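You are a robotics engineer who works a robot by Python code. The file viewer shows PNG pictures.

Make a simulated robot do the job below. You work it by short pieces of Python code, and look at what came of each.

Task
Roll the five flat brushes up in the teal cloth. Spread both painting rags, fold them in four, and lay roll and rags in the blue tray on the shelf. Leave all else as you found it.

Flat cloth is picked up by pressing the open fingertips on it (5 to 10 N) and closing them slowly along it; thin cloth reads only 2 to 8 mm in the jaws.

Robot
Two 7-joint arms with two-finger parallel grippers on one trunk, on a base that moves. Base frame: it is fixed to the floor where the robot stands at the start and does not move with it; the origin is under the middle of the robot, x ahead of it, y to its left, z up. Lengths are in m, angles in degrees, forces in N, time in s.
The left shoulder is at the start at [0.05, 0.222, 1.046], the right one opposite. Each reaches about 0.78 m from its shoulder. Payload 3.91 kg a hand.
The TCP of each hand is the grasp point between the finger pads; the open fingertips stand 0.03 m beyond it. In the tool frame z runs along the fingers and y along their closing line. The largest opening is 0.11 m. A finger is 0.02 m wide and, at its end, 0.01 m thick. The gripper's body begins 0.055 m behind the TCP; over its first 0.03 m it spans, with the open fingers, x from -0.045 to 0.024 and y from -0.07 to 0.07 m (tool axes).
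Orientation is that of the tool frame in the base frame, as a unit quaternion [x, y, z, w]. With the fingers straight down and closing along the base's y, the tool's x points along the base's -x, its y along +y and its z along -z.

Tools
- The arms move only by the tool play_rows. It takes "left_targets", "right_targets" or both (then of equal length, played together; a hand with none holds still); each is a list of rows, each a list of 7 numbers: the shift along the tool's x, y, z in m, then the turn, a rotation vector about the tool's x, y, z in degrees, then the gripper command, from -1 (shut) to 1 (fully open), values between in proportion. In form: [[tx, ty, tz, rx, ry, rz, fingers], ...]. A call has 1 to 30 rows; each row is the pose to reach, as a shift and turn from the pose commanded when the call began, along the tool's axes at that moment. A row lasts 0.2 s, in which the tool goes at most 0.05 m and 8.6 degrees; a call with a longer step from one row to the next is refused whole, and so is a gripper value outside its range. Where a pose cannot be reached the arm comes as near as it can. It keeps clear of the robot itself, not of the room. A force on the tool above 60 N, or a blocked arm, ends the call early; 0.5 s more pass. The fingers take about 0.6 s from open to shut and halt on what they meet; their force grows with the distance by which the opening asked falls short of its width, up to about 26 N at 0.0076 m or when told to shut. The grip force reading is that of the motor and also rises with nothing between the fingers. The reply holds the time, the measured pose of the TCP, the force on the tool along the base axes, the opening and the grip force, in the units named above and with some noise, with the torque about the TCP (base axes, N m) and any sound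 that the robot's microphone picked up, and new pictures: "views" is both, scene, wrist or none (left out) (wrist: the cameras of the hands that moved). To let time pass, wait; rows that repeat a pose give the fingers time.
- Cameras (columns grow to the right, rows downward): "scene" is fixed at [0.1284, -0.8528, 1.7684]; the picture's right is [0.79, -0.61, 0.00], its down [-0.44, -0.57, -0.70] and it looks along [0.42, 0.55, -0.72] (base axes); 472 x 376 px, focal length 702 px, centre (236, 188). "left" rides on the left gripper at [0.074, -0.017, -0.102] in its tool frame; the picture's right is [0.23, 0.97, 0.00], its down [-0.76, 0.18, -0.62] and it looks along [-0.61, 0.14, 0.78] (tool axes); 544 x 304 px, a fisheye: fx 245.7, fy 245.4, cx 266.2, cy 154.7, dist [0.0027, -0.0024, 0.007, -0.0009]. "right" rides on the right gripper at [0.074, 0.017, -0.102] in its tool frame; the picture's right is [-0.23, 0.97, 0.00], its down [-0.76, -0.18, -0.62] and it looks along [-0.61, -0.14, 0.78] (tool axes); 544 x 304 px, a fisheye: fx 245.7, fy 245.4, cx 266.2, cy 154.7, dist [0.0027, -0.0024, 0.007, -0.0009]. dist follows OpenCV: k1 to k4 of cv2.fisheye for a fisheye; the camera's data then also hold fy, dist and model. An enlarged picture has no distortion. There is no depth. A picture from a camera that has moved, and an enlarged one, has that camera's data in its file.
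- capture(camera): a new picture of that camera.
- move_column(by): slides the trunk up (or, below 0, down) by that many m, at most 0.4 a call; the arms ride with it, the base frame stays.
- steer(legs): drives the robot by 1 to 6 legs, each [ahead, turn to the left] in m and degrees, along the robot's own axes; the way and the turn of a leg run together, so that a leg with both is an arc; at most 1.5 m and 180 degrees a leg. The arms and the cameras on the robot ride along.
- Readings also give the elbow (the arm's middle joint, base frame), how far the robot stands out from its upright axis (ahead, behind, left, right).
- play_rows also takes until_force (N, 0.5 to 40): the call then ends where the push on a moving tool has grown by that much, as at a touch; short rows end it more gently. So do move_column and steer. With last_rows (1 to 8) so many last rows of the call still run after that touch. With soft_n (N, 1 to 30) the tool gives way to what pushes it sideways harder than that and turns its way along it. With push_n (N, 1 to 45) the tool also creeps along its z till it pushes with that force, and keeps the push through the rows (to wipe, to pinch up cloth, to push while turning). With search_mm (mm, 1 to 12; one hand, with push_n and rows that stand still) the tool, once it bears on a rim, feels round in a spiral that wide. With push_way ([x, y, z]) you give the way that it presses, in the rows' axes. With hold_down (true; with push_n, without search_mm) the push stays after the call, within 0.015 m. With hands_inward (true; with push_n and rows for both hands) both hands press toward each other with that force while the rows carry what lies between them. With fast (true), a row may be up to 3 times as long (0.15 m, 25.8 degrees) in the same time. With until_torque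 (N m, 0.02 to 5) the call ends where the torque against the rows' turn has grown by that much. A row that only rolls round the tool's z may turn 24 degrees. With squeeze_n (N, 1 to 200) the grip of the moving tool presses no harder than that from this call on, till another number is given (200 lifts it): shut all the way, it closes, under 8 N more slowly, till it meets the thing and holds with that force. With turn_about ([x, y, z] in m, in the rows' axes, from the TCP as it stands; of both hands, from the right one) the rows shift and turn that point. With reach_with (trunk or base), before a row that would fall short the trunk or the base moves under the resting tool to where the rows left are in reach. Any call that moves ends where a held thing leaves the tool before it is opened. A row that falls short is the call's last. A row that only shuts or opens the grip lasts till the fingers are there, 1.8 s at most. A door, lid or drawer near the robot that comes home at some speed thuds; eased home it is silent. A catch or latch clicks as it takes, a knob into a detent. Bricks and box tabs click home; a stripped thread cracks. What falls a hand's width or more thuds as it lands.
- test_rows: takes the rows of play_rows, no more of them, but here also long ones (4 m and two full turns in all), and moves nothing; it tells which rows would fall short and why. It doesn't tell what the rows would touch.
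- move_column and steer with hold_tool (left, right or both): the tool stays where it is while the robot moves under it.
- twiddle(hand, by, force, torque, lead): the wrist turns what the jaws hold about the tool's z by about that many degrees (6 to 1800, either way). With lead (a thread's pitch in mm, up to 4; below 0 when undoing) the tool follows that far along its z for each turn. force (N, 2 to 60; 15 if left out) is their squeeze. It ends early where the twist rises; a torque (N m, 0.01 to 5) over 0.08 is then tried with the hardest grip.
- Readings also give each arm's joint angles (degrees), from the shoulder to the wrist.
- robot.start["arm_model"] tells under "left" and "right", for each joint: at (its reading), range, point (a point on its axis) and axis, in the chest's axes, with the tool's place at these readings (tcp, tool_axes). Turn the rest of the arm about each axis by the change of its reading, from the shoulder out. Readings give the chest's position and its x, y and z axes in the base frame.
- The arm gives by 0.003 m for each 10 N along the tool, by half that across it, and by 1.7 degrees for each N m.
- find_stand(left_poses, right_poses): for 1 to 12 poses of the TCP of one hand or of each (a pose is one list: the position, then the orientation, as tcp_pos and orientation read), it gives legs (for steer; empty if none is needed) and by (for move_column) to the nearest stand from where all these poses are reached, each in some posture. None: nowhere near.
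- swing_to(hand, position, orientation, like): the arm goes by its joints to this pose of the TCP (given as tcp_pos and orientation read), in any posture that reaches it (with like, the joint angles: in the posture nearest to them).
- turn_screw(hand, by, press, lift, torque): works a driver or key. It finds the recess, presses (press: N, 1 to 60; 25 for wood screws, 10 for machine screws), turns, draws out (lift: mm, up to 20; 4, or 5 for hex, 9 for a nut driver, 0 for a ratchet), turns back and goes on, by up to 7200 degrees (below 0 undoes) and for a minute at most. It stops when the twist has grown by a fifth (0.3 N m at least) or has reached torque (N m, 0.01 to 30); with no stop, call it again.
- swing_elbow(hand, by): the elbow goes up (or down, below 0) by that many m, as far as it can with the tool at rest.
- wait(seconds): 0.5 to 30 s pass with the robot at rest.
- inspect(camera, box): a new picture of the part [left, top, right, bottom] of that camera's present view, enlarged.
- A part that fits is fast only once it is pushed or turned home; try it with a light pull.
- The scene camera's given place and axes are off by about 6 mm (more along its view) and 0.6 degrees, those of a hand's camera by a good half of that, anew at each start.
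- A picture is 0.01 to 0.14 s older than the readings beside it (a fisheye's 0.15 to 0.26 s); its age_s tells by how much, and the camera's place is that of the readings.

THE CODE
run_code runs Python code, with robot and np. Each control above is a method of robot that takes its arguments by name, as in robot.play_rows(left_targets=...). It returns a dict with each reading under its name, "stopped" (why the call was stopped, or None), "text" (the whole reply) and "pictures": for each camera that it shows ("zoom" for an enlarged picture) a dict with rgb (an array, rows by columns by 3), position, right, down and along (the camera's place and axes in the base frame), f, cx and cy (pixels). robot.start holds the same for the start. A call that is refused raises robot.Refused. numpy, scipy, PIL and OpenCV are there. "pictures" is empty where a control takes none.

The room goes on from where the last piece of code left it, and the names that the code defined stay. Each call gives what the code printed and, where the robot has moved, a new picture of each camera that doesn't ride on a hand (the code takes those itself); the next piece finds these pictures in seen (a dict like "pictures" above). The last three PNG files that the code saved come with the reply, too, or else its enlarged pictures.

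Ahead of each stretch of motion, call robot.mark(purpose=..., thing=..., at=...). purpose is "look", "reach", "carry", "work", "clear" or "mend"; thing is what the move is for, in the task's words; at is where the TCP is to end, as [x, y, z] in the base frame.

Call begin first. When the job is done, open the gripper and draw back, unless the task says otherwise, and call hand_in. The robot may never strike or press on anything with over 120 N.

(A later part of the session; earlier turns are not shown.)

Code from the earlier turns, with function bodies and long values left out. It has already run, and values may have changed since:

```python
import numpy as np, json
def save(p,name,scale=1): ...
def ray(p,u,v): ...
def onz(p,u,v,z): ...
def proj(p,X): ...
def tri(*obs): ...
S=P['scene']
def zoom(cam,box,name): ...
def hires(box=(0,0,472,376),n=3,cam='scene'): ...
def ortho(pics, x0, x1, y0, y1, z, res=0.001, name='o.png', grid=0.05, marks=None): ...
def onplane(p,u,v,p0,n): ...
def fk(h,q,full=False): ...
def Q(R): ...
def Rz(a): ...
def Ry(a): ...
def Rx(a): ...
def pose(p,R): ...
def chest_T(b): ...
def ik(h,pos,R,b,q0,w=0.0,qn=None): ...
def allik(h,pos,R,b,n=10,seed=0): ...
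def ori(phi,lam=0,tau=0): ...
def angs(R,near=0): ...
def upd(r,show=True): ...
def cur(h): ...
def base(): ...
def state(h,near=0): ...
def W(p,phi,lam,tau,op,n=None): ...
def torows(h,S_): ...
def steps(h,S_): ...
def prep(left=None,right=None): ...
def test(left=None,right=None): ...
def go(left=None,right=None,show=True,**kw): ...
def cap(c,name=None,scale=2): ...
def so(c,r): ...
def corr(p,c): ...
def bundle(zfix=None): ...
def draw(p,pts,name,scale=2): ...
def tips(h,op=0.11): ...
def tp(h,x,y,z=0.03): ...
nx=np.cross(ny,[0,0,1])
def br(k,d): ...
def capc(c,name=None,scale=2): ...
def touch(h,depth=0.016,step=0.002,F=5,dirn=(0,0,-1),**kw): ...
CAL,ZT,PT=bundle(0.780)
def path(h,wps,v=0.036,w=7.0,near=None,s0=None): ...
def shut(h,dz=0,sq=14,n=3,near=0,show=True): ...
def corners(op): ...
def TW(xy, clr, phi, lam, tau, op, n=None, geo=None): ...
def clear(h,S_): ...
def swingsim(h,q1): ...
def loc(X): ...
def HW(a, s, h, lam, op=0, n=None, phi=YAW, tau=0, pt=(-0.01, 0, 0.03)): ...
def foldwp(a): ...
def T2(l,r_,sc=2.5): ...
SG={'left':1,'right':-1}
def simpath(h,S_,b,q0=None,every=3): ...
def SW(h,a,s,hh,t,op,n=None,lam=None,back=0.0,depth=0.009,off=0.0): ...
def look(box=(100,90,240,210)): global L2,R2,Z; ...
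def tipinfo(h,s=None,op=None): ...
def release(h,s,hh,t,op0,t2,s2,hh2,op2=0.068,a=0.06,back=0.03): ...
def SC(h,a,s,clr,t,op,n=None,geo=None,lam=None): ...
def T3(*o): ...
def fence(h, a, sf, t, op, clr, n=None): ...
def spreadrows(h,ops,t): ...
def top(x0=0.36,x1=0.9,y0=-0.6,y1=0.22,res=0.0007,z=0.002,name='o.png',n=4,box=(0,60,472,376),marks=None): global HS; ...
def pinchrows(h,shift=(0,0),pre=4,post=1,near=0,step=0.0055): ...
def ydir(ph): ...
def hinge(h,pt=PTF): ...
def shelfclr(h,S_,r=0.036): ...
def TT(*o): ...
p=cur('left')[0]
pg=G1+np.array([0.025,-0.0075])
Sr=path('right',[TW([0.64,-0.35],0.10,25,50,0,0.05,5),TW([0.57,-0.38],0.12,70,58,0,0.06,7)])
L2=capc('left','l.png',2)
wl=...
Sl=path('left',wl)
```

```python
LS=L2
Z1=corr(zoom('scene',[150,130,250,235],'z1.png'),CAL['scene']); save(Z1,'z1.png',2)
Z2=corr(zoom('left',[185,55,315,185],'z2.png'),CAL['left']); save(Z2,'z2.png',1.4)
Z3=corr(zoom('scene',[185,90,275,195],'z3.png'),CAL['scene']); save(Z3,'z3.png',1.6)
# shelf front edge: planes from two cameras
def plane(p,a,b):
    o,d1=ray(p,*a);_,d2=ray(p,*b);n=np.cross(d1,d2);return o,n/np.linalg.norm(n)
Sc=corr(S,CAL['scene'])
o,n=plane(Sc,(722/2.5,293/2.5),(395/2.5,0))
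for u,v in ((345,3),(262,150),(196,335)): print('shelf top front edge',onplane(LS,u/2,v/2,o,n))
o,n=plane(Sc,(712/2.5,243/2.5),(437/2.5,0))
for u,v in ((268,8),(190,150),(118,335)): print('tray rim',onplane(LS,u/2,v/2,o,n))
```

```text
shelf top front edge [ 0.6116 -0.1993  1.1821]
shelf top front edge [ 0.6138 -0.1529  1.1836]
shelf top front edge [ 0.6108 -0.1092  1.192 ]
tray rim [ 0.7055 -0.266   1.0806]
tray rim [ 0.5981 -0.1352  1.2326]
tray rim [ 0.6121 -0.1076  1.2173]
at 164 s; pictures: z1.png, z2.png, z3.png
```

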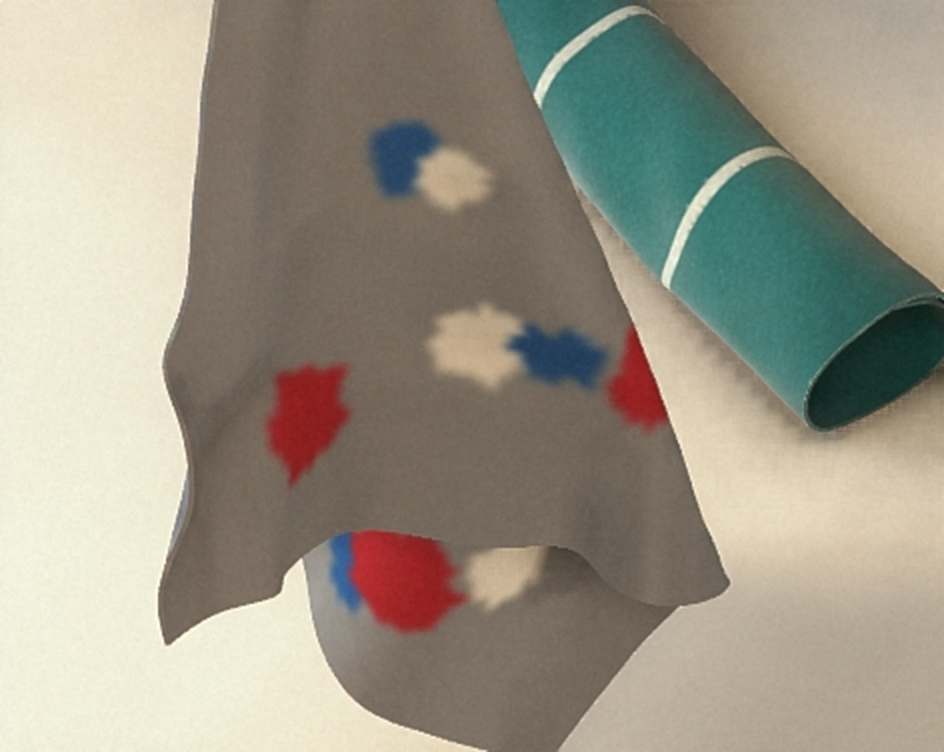

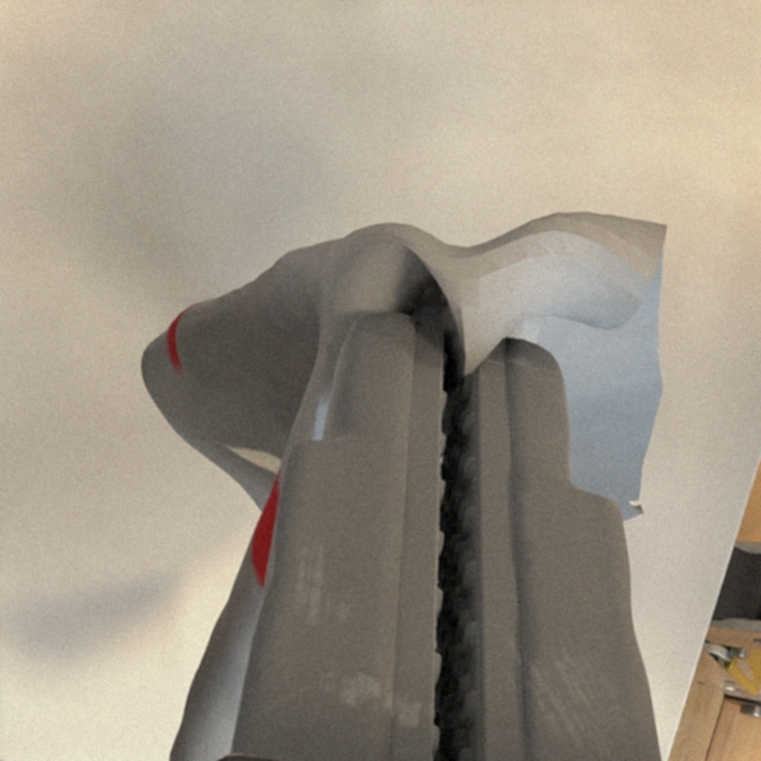

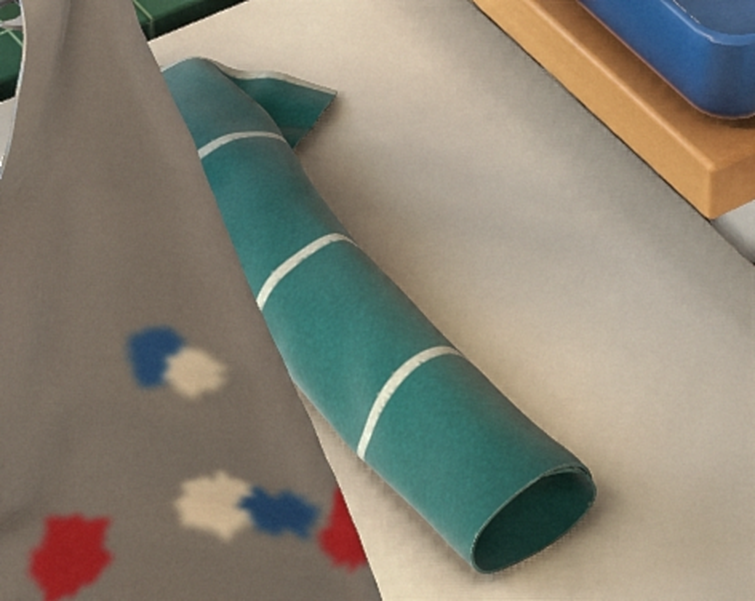

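```python
upd(robot.wait(seconds=3),False)
Z1=corr(zoom('scene',[130,125,260,250],'z1.png'),CAL['scene']); save(Z1,'z1.png',2)
Z2=corr(zoom('left',[185,45,335,195],'z2.png'),CAL['left']); save(Z2,'z2.png',1.4)
Z3=corr(zoom('right',[100,0,230,80],'z3.png'),CAL['right'])
```

```text
at 167 s; pictures: scene, z1.png, z2.png, z3.png
```

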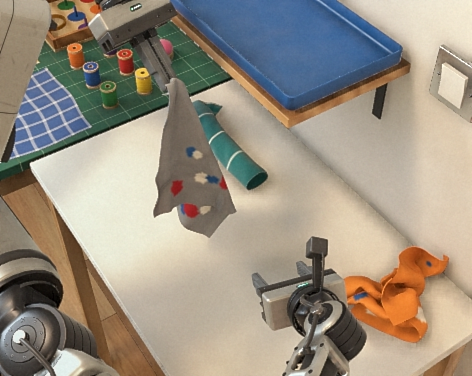

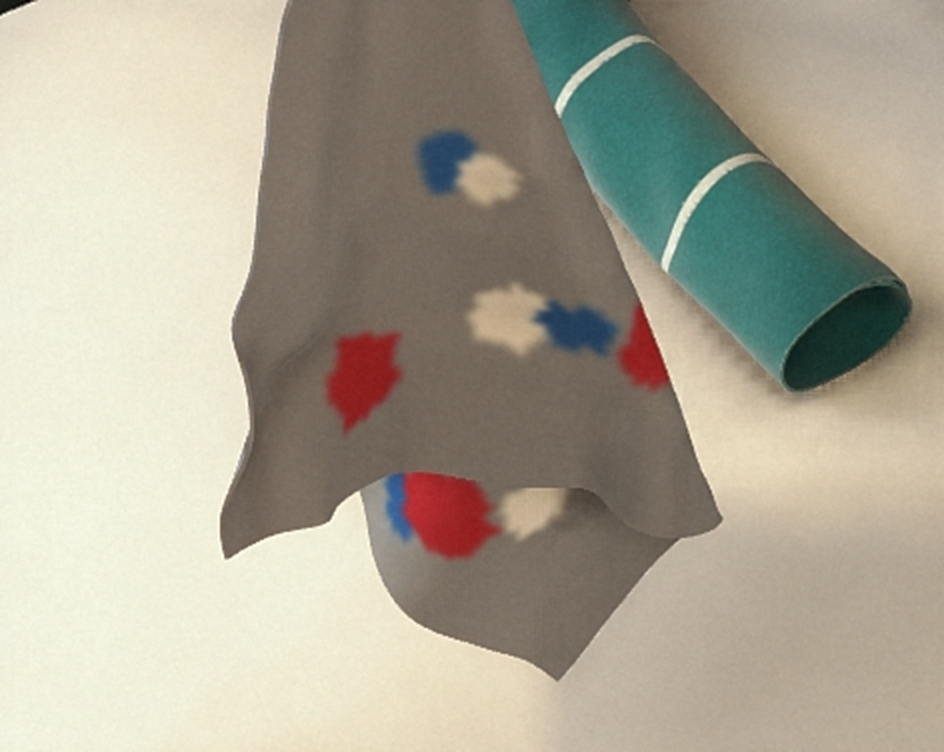

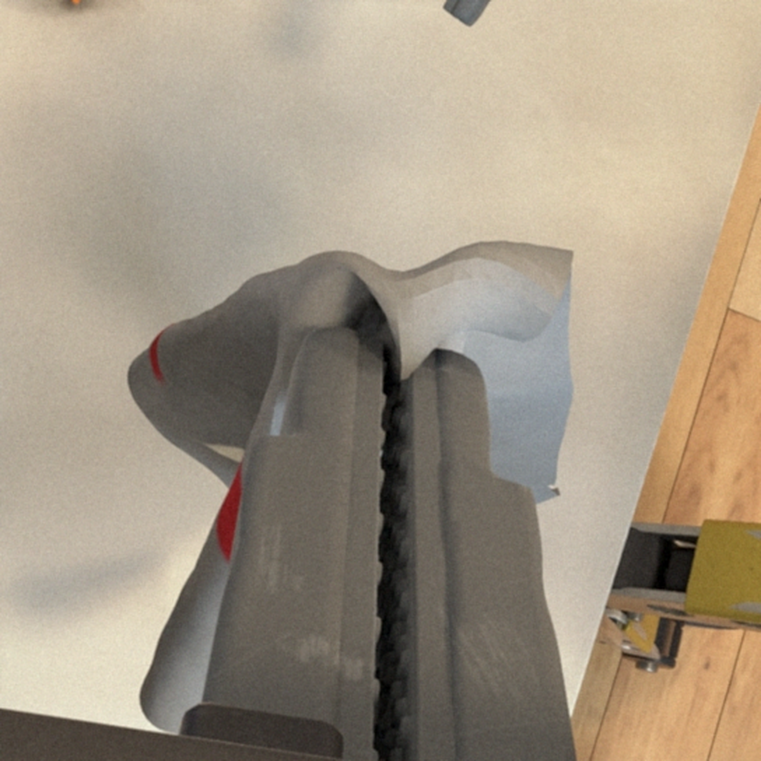

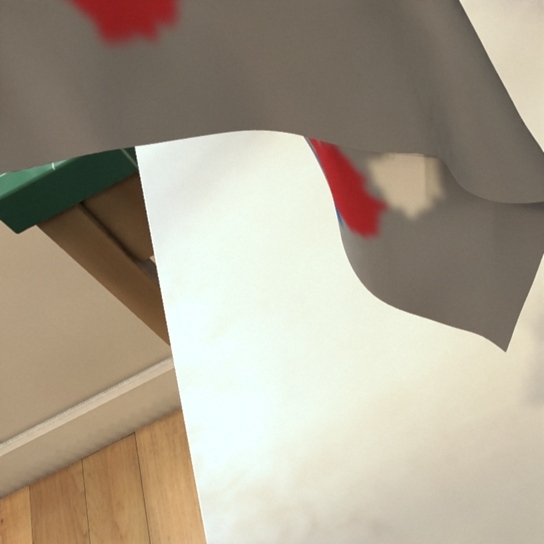

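```python
R2=capc('right','r.png',2)
Z4=corr(zoom('right',[70,0,200,60],'z3.png'),CAL['right'])
print('corner',TT((Z1,226,558,2),(Z2,572,251,1.4)))
print('lowest',TT((Z1,558,681,2),(Z3,506,351,1)))
print('red bottom',TT((Z1,345,430,2),(Z3,112,42,1)))
print('other?',TT((Z1,720,520,2),(Z2,130,375,1.4)))
p,R=cur('left'); print('tips',p+R[:,2]*0.03)
```

```text
corner (array([ 0.4729, -0.2468,  0.9906]), [0.0237, 0.0237])
lowest (array([ 0.5735, -0.1985,  0.8165]), [0.0003, 0.0003])
red bottom (array([ 0.5185, -0.1856,  0.9493]), [0.0002, 0.0002])
other? (array([ 0.6187, -0.2162,  0.87  ]), [0.001, 0.001])
tips [ 0.5475 -0.1597  1.1385]
at 167 s; pictures: r.png, z3.png
```

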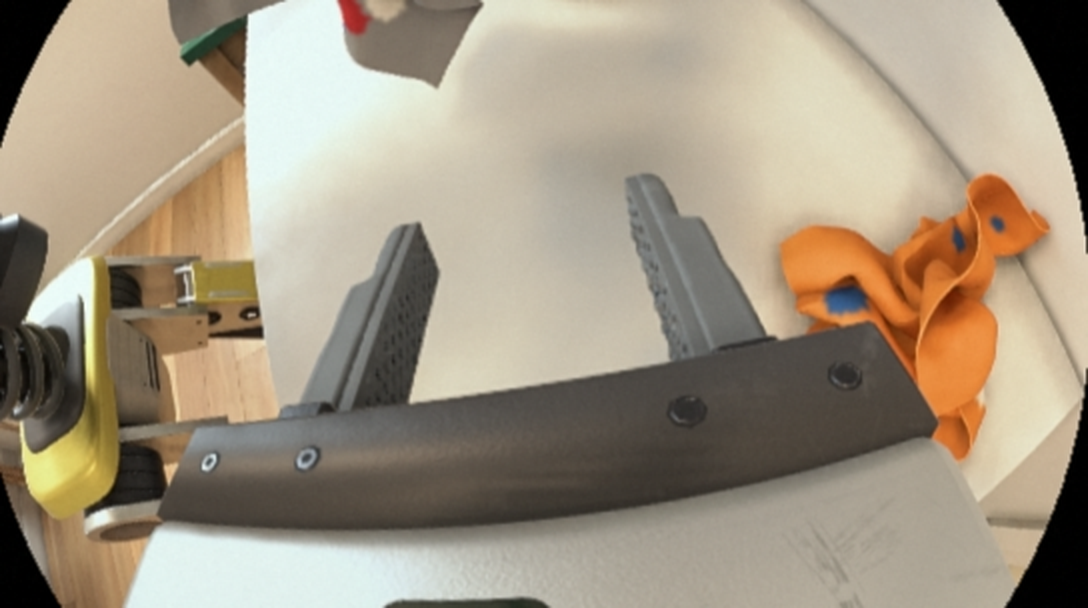

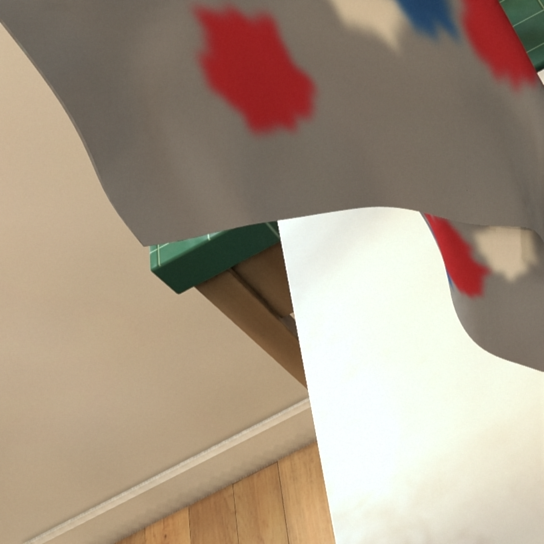

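```python
K,e=TT((Z1,226,558,2),(Z4,145,247,1)); print('corner',K,e,TT((Z1,226,558,2),(Z4,145,247,1),(Z2,556,492,1.4)))
def curve_match(pa,pts_a,sa,pb,pts_b,sb):
    # for points on an edge in view a, find the best matching point on the polyline of that edge in view b
    B=np.array(pts_b,float); t=np.linspace(0,len(B)-1,300); Bd=np.c_[np.interp(t,range(len(B)),B[:,0]),np.interp(t,range(len(B)),B[:,1])]
    for u,v in pts_a:
        res=[TT((pa,u,v,sa),(pb,b[0],b[1],sb)) for b in Bd]; i=int(np.argmin([sum(r[1]) for r in res])); print((u,v),res[i],Bd[i].round())
print('up edge'); curve_match(Z1,[(222,515),(248,440),(233,330)],2,Z4,[(145,247),(110,195),(75,125),(40,72),(0,20)],1)
print('bottom edge'); curve_match(Z1,[(275,533),(330,520),(400,474)],2,Z4,[(145,247),(220,231),(280,219),(380,207),(430,213),(520,228)],1)
```

```text
corner [ 0.4703 -0.2008  0.9458] [0.0002, 0.0002] (array([ 0.4704, -0.2003,  0.9454]), [0.0004, 0.0004, 0.0003])
up edge
(222, 515) (array([ 0.4732, -0.1962,  0.956 ]), [0.0, 0.0]) [114. 200.]
(248, 440) (array([ 0.4838, -0.1957,  0.977 ]), [0.0, 0.0]) [54. 93.]
(233, 330) (array([ 0.4884, -0.1795,  0.9917]), [0.0071, 0.0071]) [ 0. 20.]
bottom edge
(275, 533) (array([ 0.4876, -0.1969,  0.9397]), [0.0, 0.0]) [210. 233.]
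(330, 520) (array([ 0.5025, -0.2002,  0.9372]), [0.0, 0.0]) [258. 223.]
(400, 474) (array([ 0.5354, -0.1834,  0.9183]), [0.0, 0.0]) [376. 207.]
at 167 s; pictures: none, as the robot has not moved
```

```python
def XW(X,phi,lam,tau,op,n=None): return W(np.array(X)-ori(phi,lam,tau)[:,2]*0.03,phi,lam,tau,op,n)
Kx=np.array([0.56,-0.127,0.937]); dz=ori(67,68,0)[:,2]
Sl=path('left',[XW([0.5485,-0.15,1.138],-80,45,0,0,3),XW([0.554,-0.05,1.131],-26,45,0,0,9),XW([0.555,-0.04,1.13],-20,45,0,0,4)])
Sr=path('right',[XW([0.56,-0.35,0.92],69,60,0,0.06,5),XW(Kx-dz*0.075,67,68,0,0.055,11)])
shelfclr('left',Sl); t=test(left=Sl,right=Sr)
robot.mark(purpose='reach',thing='grey painting rag',at=list(Kx))
if 'every row' in t:
    r=go(left=Sl,right=Sr); upd(robot.wait(seconds=2.5),False); look((90,40,310,260))
```

```text
left wrist-shelf 0.166
rows {'left': (16, (np.float64(0.013), np.float64(7.8))), 'right': (16, (np.float64(0.02), np.float64(0.9)))}
every row is in reach
left [ 0.5347 -0.033   1.1507] [-19.8  45.1  -0.3] open 0.0022 gf 13.5 F [-0.6, -1.4, -2.8] q [132, 49, -79, 124, -82, 85, 61] el [0.373, 0.283, 1.189]
right [ 0.5216 -0.2162  0.9774] [67.1 68.3 -0.2] open 0.0544 gf 0.0 F [-0.6, -6.2, -2.5] q [120, 66, -123, 141, -107, 10, 22] el [0.341, -0.639, 1.107]
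t 170.4 stopped None chest [0.1687, -0.1515, 1.0461] {}
["left joints allow a turn about the tool's z of: [230.0, -110.0]", "right joints allow a turn about the tool's z of: [160.0, -250.0]"]
at 173 s; pictures: scene, r.png, l.png, z1.png
```

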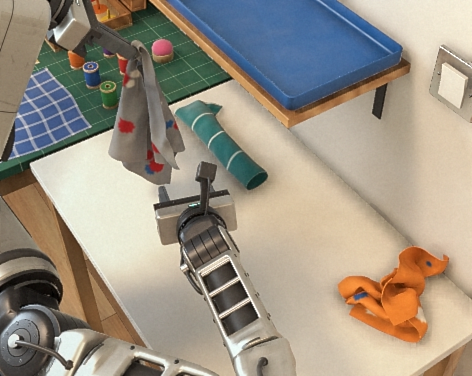

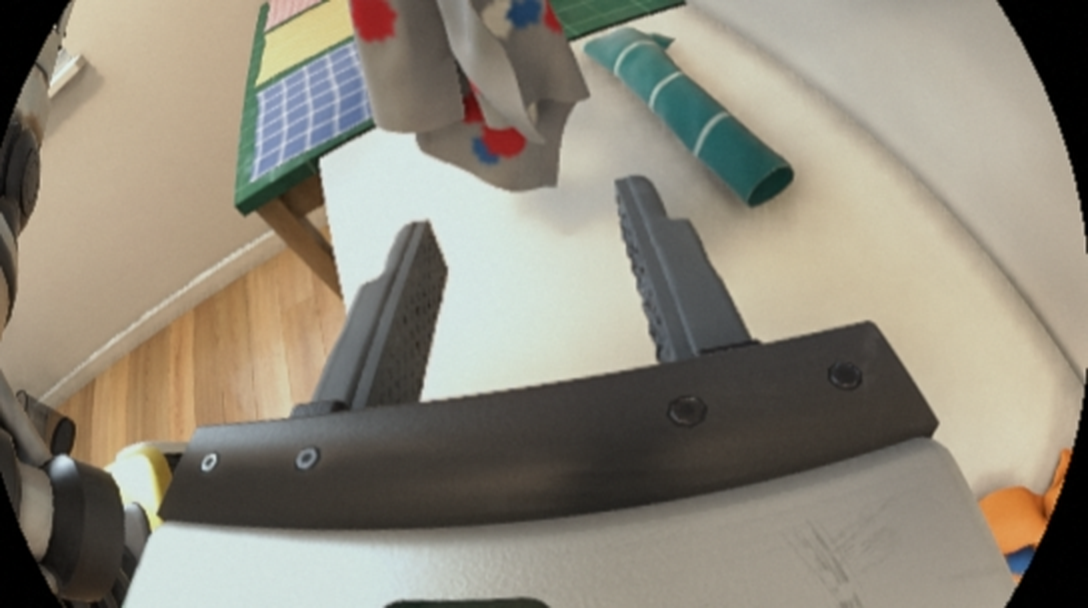

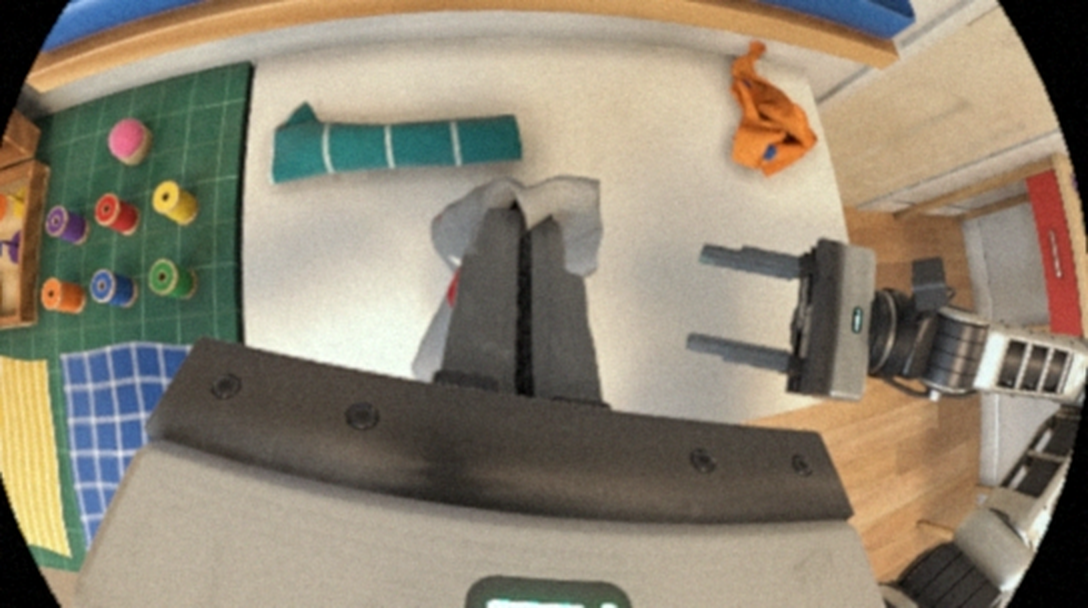

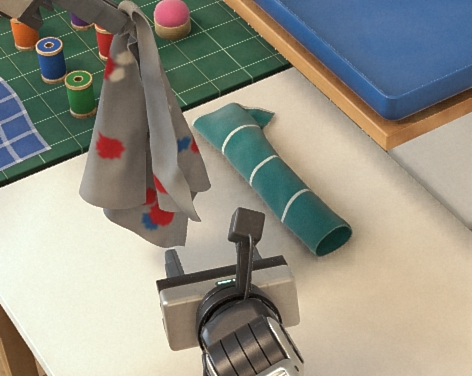

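```python
LS=L2
Z1=corr(zoom('scene',[130,110,200,190],'z1.png'),CAL['scene']); save(Z1,'z1.png',1.6)
Z4=corr(zoom('right',[205,0,305,100],'z2.png'),CAL['right'])
ZS=corr(zoom('left',[420,0,470,45],'z3.png'),CAL['left'])
```

```text
at 173 s; pictures: z1.png, z2.png, z3.png
```

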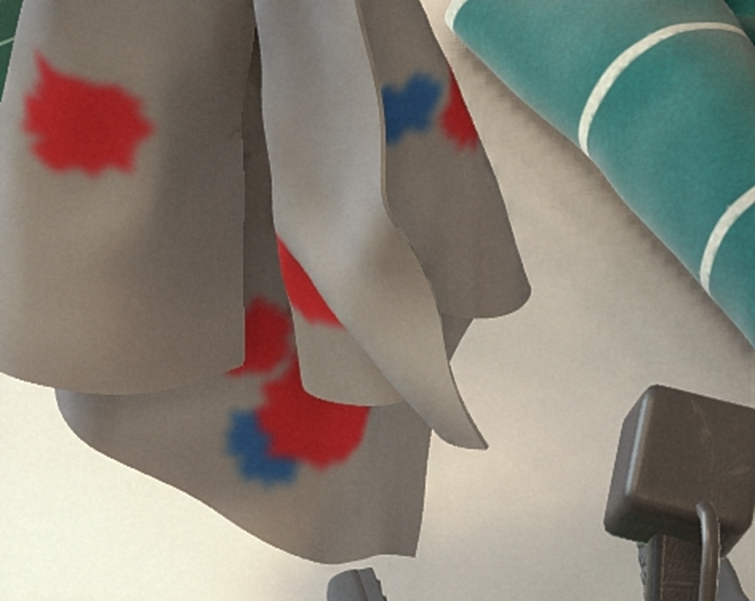

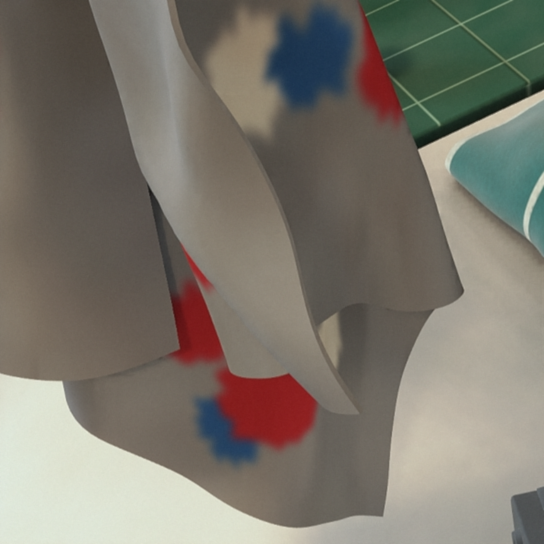

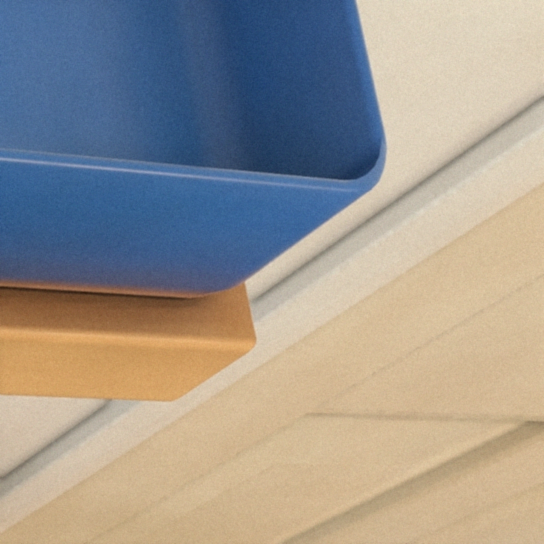

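```python
K,e=TT((Z1,487,448,1.6),(Z4,359,413,1)); print('corner',K,e)
print('up edge'); curve_match(Z1,[(450,375),(435,290),(385,205)],1.6,Z4,[(359,413),(335,375),(315,325),(295,245),(260,160),(215,90),(185,45),(168,0)],1)
print('bottom edge'); curve_match(Z1,[(450,442),(405,402),(345,328)],1.6,Z4,[(359,413),(335,412),(290,372),(215,290),(185,245),(150,185)],1)
print('lowest',TT((Z1,416,556,1.6),(Z4,383,516,1)))
print('shelf top corner',TT((ZS,256,344,1),(Sc,722,293,2.5)),'bottom',TT((ZS,175,401,1),(Sc,722,319,2.5)))
print(R2['position'])
Z5=corr(zoom('left',[255,75,325,160],'z3.png'),CAL['left'])
```

```text
corner [ 0.5636 -0.1358  0.9428] [0.0001, 0.0001]
up edge
(450, 375) (array([ 0.5643, -0.1218,  0.9543]), [0.0, 0.0]) [314. 322.]
(435, 290) (array([ 0.5636, -0.12  ,  0.979 ]), [0.0, 0.0]) [272. 190.]
(385, 205) (array([ 0.561 , -0.1068,  0.996 ]), [0.0, 0.0]) [193.  57.]
bottom edge
(450, 442) (array([ 0.5656, -0.1168,  0.9287]), [0.0, 0.0]) [337. 412.]
(405, 402) (array([ 0.5607, -0.107 ,  0.9367]), [0.0, 0.0]) [286. 367.]
(345, 328) (array([ 0.5537, -0.0962,  0.9557]), [0.0, 0.0]) [206. 276.]
lowest (array([ 0.5955, -0.0443,  0.8143]), [0.0005, 0.0005])
shelf top corner (array([ 0.649 , -0.2992,  1.119 ]), [0.0019, 0.0019]) bottom (array([ 0.6489, -0.3011,  1.1014]), [0.0015, 0.0015])
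[ 0.512  -0.2828  1.0771]
at 173 s; pictures: z3.png
```

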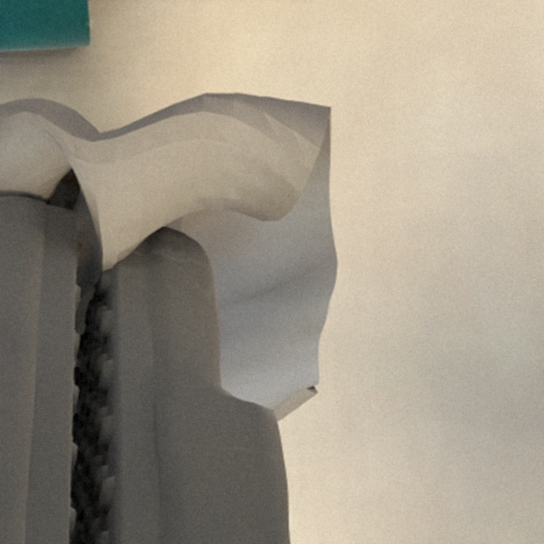

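```python
def shelfclr(h,S_,r=0.038):
    m=9
    for s in S_:
        R=ori(*s[3:6])
        for X,rr in ((s[:3]-R[:,2]*0.19,r),(s[:3]+R@np.array([0.085,-0.017*SG[h],-0.112]),0.028),(s[:3]+R@np.array([-0.01,0.035,-0.08]),0.042),(s[:3]+R@np.array([-0.01,-0.035,-0.08]),0.042)):
            dx=max(0,-(X-np.array([0.649,-0.30,0]))@nx); dy=max(0,-0.305-X[1])
            m=min(m,np.sqrt(dx**2+dy**2+max(0,1.10-X[2],X[2]-1.155)**2)-rr)
    print(h,'hand-shelf %.3f'%m); return m
Kg=np.array([0.5635,-0.116,0.944])
Sr=path('right',[XW(Kg-ori(76,68,0)[:,2]*0.035,76,68,0,0.045,3),XW(Kg,78,68,0,0.04,3)])
e=Sr[-1].copy(); e[6]=0; Sr=np.r_[Sr,[e,e]]
t=test(right=Sr)
if 'every row' in t:
    r=go(right=Sr,squeeze_n=14); look((90,40,310,260))
```

```text
rows {'right': (8, (np.float64(0.019), np.float64(4.0)))}
every row is in reach
left [ 0.5348 -0.0329  1.1506] [-19.8  45.1  -0.3] open 0.0022 gf 13.4 F [0.0, -1.1, -2.3] q [132, 49, -79, 124, -82, 85, 61] el [0.373, 0.283, 1.188]
right [ 0.5572 -0.1432  0.9549] [78.  68.1  0.1] open 0.002 gf 13.3 F [1.4, -4.9, -1.8] q [104, 48, -110, 124, -67, 9, -21] el [0.428, -0.581, 1.09]
t 176.8 stopped None chest [0.1687, -0.1514, 1.0452] {}
["right joints allow a turn about the tool's z of: [330.0, -160.0]"]
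at 177 s; pictures: scene, r.png, l.png, z1.png
```

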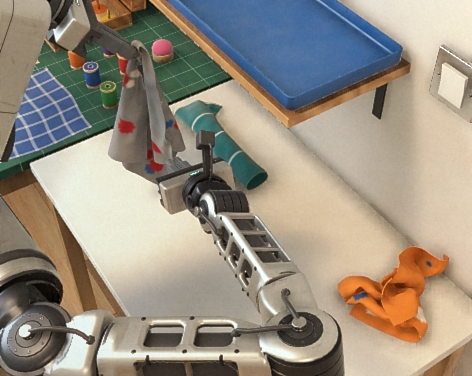

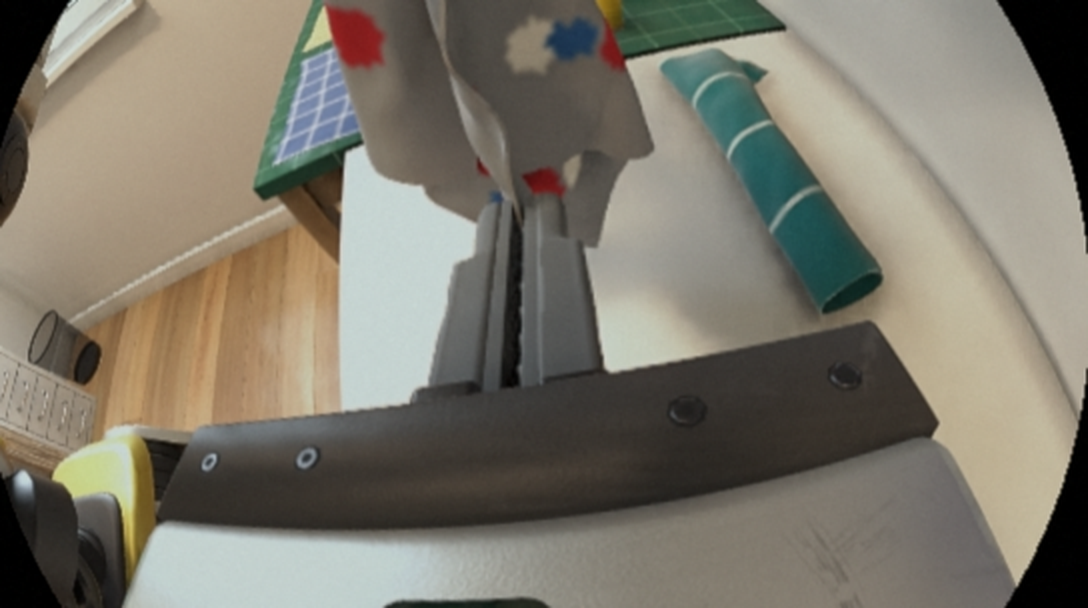

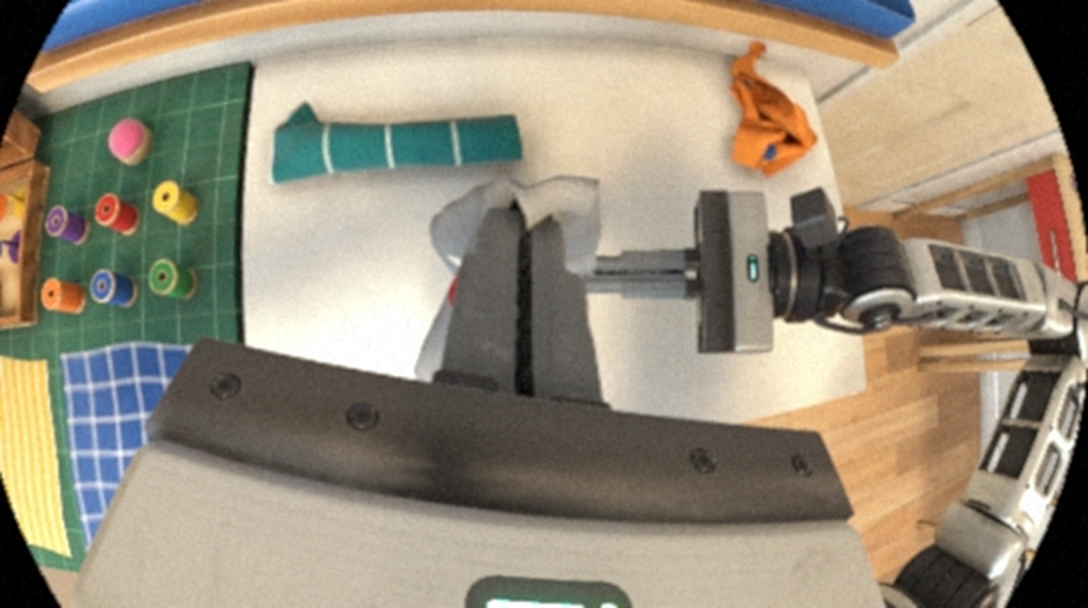

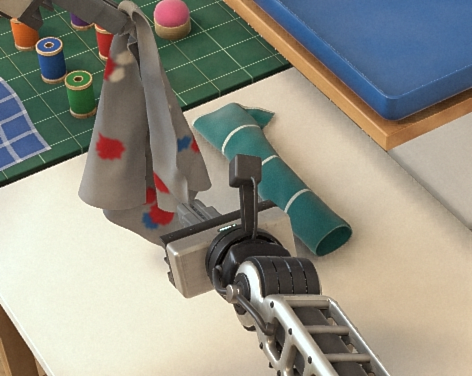

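```python
def tipc(h): p,R=cur(h); return p+R[:,2]*0.03
def tipsof(S_): return np.array([s[:3]+ori(*s[3:6])[:,2]*0.03 for s in S_])
print(tipc('left'),tipc('right'),np.linalg.norm(tipc('left')-tipc('right')))
Sl=path('left',[XW([0.575,-0.012,1.105],-55,40,8,0,5),XW([0.62,0.012,1.065],-85,33,35,0,6),XW([0.685,0.018,1.04],-94,30,60,0,5)])
Sr=path('right',[XW([0.572,-0.158,0.985],82,54,-10,0,5),XW([0.61,-0.184,1.04],85,40,-36,0,6),XW([0.67,-0.186,1.04],86,30,-60,0,5)])
print(len(Sl),len(Sr)); print(np.linalg.norm(tipsof(Sl)[:len(Sr)]-tipsof(Sr)[:len(Sl)],axis=1))
shelfclr('left',Sl);shelfclr('right',Sr); t=test(left=Sl,right=Sr)
_=simpath('left',Sl,base(),every=4);_=simpath('right',Sr,base(),every=4)
```

```text
[ 0.5547 -0.0402  1.1294] [ 0.5629 -0.116   0.9437] 0.20074684559051814
16 16
[0.1963 0.1932 0.1912 0.1899 0.189  0.188  0.1878 0.1891 0.1917 0.195
 0.1978 0.2    0.202  0.2035 0.2044 0.2046]
left hand-shelf 0.008
right hand-shelf 0.006
rows {'left': (16, (np.float64(0.015), np.float64(7.9))), 'right': (16, (np.float64(0.014), np.float64(5.3)))}
every row is in reach
   0 [-28.  44.   0.] [129.  53. -78. 123. -79.  83.  50.] e0.0 el [0.37 0.3  1.17] wr [0.42 0.04 1.28]
   4 [-55.  40.   8.] [119.  60. -75. 117. -70.  79.   8.] e0.0 el [0.37 0.32 1.13] wr [0.47 0.09 1.27]
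   8 [-78.  35.  25.] [112.  64. -75. 116. -73.  75. -26.] e0.0 el [0.36 0.33 1.11] wr [0.5  0.11 1.24]
   12 [-90.  32.  45.] [105.  69. -77. 120. -84.  59. -46.] e0.0 el [0.34 0.34 1.08] wr [0.51 0.13 1.19]
   15 [-94.  30.  60.] [ 97.  71. -80. 120. -98.  41. -54.] e0.0 el [0.34 0.34 1.06] wr [0.53 0.14 1.14]
   0 [79. 65. -1.] [ 105.   48. -108.  124.  -65.   15.  -23.] e0.0 el [ 0.42 -0.59  1.1 ] wr [ 0.52 -0.32  1.04]
   4 [ 82.  54. -10.] [ 116.   50. -105.  122.  -64.   31.  -24.] e0.0 el [ 0.4  -0.59  1.13] wr [ 0.52 -0.33  1.11]
   8 [ 84.  44. -26.] [ 127.   49. -106.  121.  -74.   39.  -22.] e0.0 el [ 0.39 -0.59  1.17] wr [ 0.51 -0.33  1.17]
   12 [ 86.  36. -45.] [ 132.   45. -110.  124. -101.   40.   -8.] e0.0 el [ 0.39 -0.57  1.19] wr [ 0.49 -0.3   1.17]
   15 [ 86.  30. -60.] [ 126.   41. -110.  124. -129.   46.    6.] e0.0 el [ 0.41 -0.56  1.18] wr [ 0.5  -0.28  1.14]
at 177 s; pictures: scene
```

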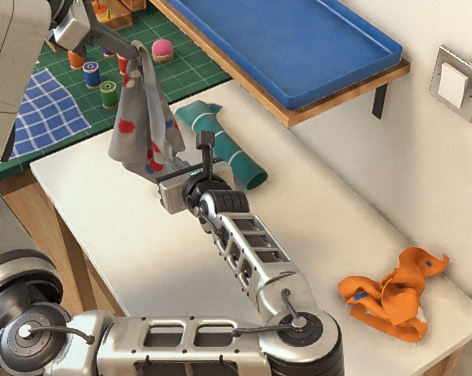

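```python
def handpts(h,op):
    P_=[[x,y,z] for x in np.linspace(-0.045,0.024,4) for y in np.linspace(-0.06,0.06,7) for z in (-0.055,-0.08,-0.105)]
    P_+=[[x,sy*(op/2+t),z] for x in(-.012,.012) for sy in(-1,1) for t in (0,0.014) for z in (0.03,0.01,-0.02,-0.05)]
    P_+=[[0.045*np.cos(a),0.045*np.sin(a),z] for a in np.linspace(0,6.28,12) for z in(-0.12,-0.15)]
    P_+=[[0.074+a,-0.017*SG[h]+b,-0.102+c] for a in(-.018,.032) for b in(-.022,.022) for c in(-.035,.014)]
    return np.array(P_)
def shelfclr(h,S_,zh=1.153):
    m=9
    for s in S_:
        R=ori(*s[3:6]); X=np.r_[handpts(h,s[6])@R.T+s[:3],[s[:3]-R[:,2]*0.19]]; rr=np.r_[np.zeros(len(X)-1),0.04]
        dx=np.maximum(0,-(X-np.array([0.649,-0.30,0]))@nx); dy=np.maximum(0,-0.30-X[:,1]-0.078*(X[:,0]-0.649))
        m=min(m,(np.sqrt(dx**2+dy**2+np.maximum(0,np.maximum(1.10-X[:,2],X[:,2]-zh))**2)-rr).min())
    print(h,'hand-shelf %.3f'%m); return m
Sl=path('left',[XW([0.572,-0.012,1.102],-55,40,9,0,5),XW([0.612,0.012,1.06],-85,33,38,0,6),XW([0.682,0.018,1.036],-94,30,63,0,5)])
Sr=path('right',[XW([0.57,-0.158,0.985],82,54,-11,0,5),XW([0.603,-0.184,1.034],85,40,-39,0,6),XW([0.667,-0.186,1.036],86,30,-63,0,5)])
m=min(shelfclr('left',Sl),shelfclr('right',Sr)); t=test(left=Sl,right=Sr)
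robot.mark(purpose='work',thing='grey painting rag',at=list(Sr[-1,:3]))
if m>0.012 and 'every row' in t:
    r=go(left=Sl,right=Sr); upd(robot.wait(seconds=1.5),False); look((120,40,340,260))
```

```text
left hand-shelf 0.011
right hand-shelf 0.009
rows {'left': (16, (np.float64(0.017), np.float64(7.9))), 'right': (16, (np.float64(0.014), np.float64(5.6)))}
every row is in reach
at 177 s; pictures: scene
```

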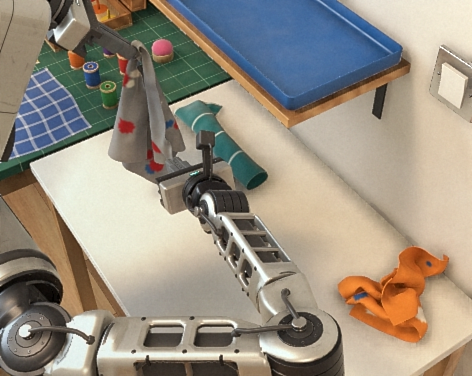

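```python
Sl=path('left',[XW([0.572,-0.012,1.102],-55,39,10,0,5),XW([0.61,0.012,1.06],-85,30,42,0,6),XW([0.678,0.018,1.036],-94,25,70,0,5)])
Sr=path('right',[XW([0.57,-0.158,0.985],82,53,-12,0,5),XW([0.60,-0.184,1.034],85,37,-43,0,6),XW([0.662,-0.186,1.036],86,25,-70,0,5)])
m=min(shelfclr('left',Sl),shelfclr('right',Sr)); t=test(left=Sl,right=Sr)
if m>0.012 and 'every row' in t:
    r=go(left=Sl,right=Sr); upd(robot.wait(seconds=1.5),False); look((120,40,340,260))
```

```text
left hand-shelf 0.030
right hand-shelf 0.029
rows {'left': (16, (np.float64(0.016), np.float64(7.9))), 'right': (16, (np.float64(0.014), np.float64(6.2)))}
every row is in reach
left [0.6537 0.0322 1.0449] [-94.1  25.1  70.2] open 0.0022 gf 13.7 F [0.4, -2.0, 0.2] q [94, 73, -81, 129, -125, 37, -36] el [0.325, 0.35, 1.055]
right [ 0.6363 -0.1966  1.0453] [ 86.7  24.4 -70. ] open 0.002 gf 13.4 F [-1.4, -3.1, -3.2] q [126, 37, -114, 131, -147, 58, 19] el [0.423, -0.538, 1.188]
t 180.5 stopped None chest [0.1686, -0.1514, 1.0458] {}
["left joints allow a turn about the tool's z of: [170.0, -280.0]", "right joints allow a turn about the tool's z of: [220.0, -230.0]"]
at 183 s; pictures: scene, r.png, l.png, z1.png
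```

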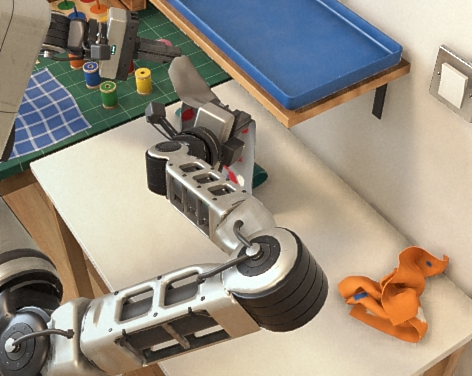

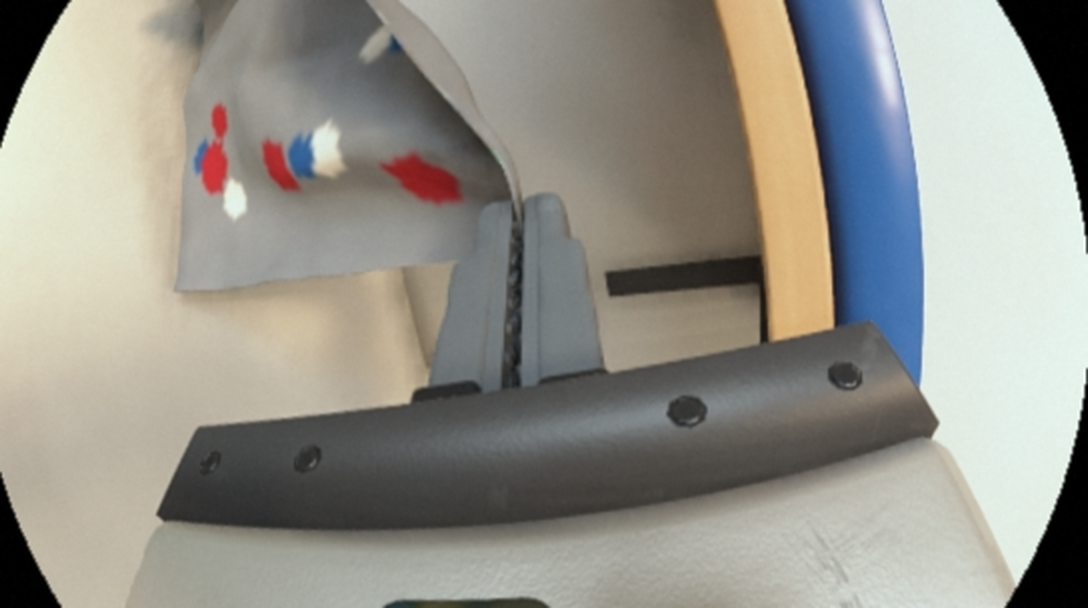

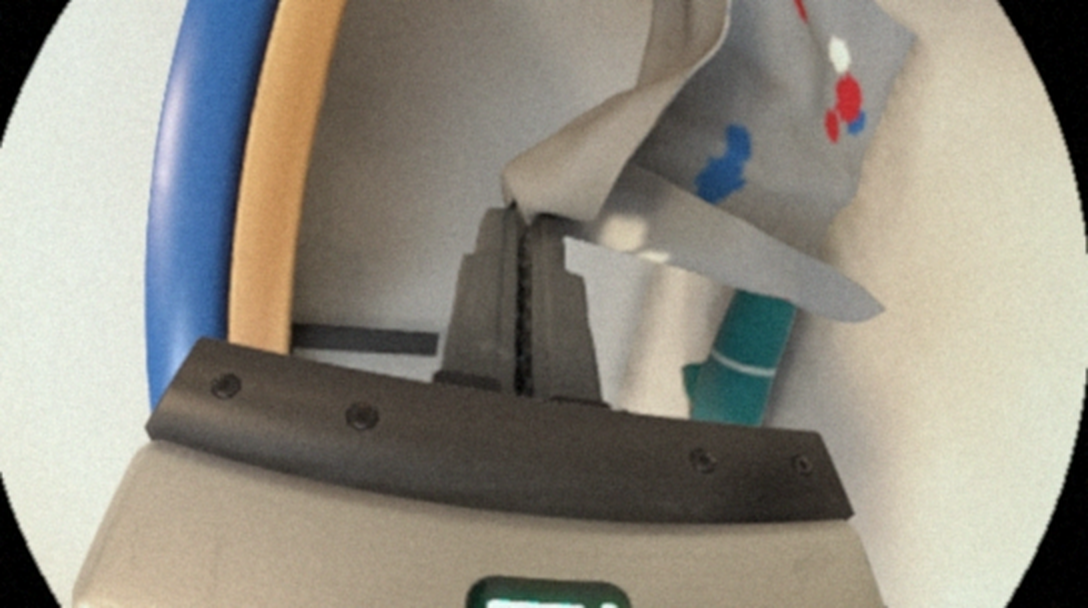

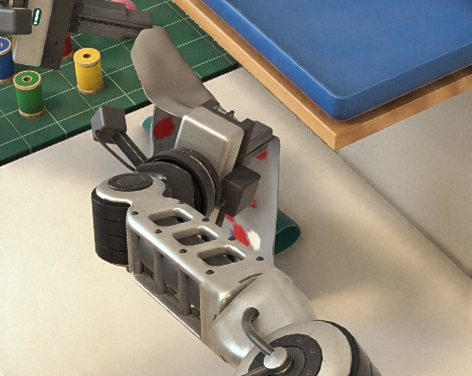

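```python
print('BR',TT((R2,175,291,2),(L2,917,37,2)))
print(tipc('left'),tipc('right'))
Z1=corr(zoom('left',[235,0,460,175],'z1.png'),CAL['left']); save(Z1,'z1.png',1.5)
Z2=corr(zoom('right',[75,0,280,160],'z2.png'),CAL['right']); save(Z2,'z2.png',1.5)
Z3=corr(zoom('scene',[155,45,265,200],'z3.png'),CAL['scene']); save(Z3,'z3.png',2)
for z in (0.785,0.80,0.82): print(onz(L2,885/2,309/2,z))
```

```text
BR (array([ 0.6599, -0.1756,  0.7805]), [0.0003, 0.0003])
[0.6783 0.0175 1.0357] [ 0.6624 -0.1858  1.0358]
[0.6624 0.0151 0.785 ]
[0.6566 0.0151 0.8   ]
[0.6487 0.015  0.82  ]
at 183 s; pictures: z1.png, z2.png, z3.png
```

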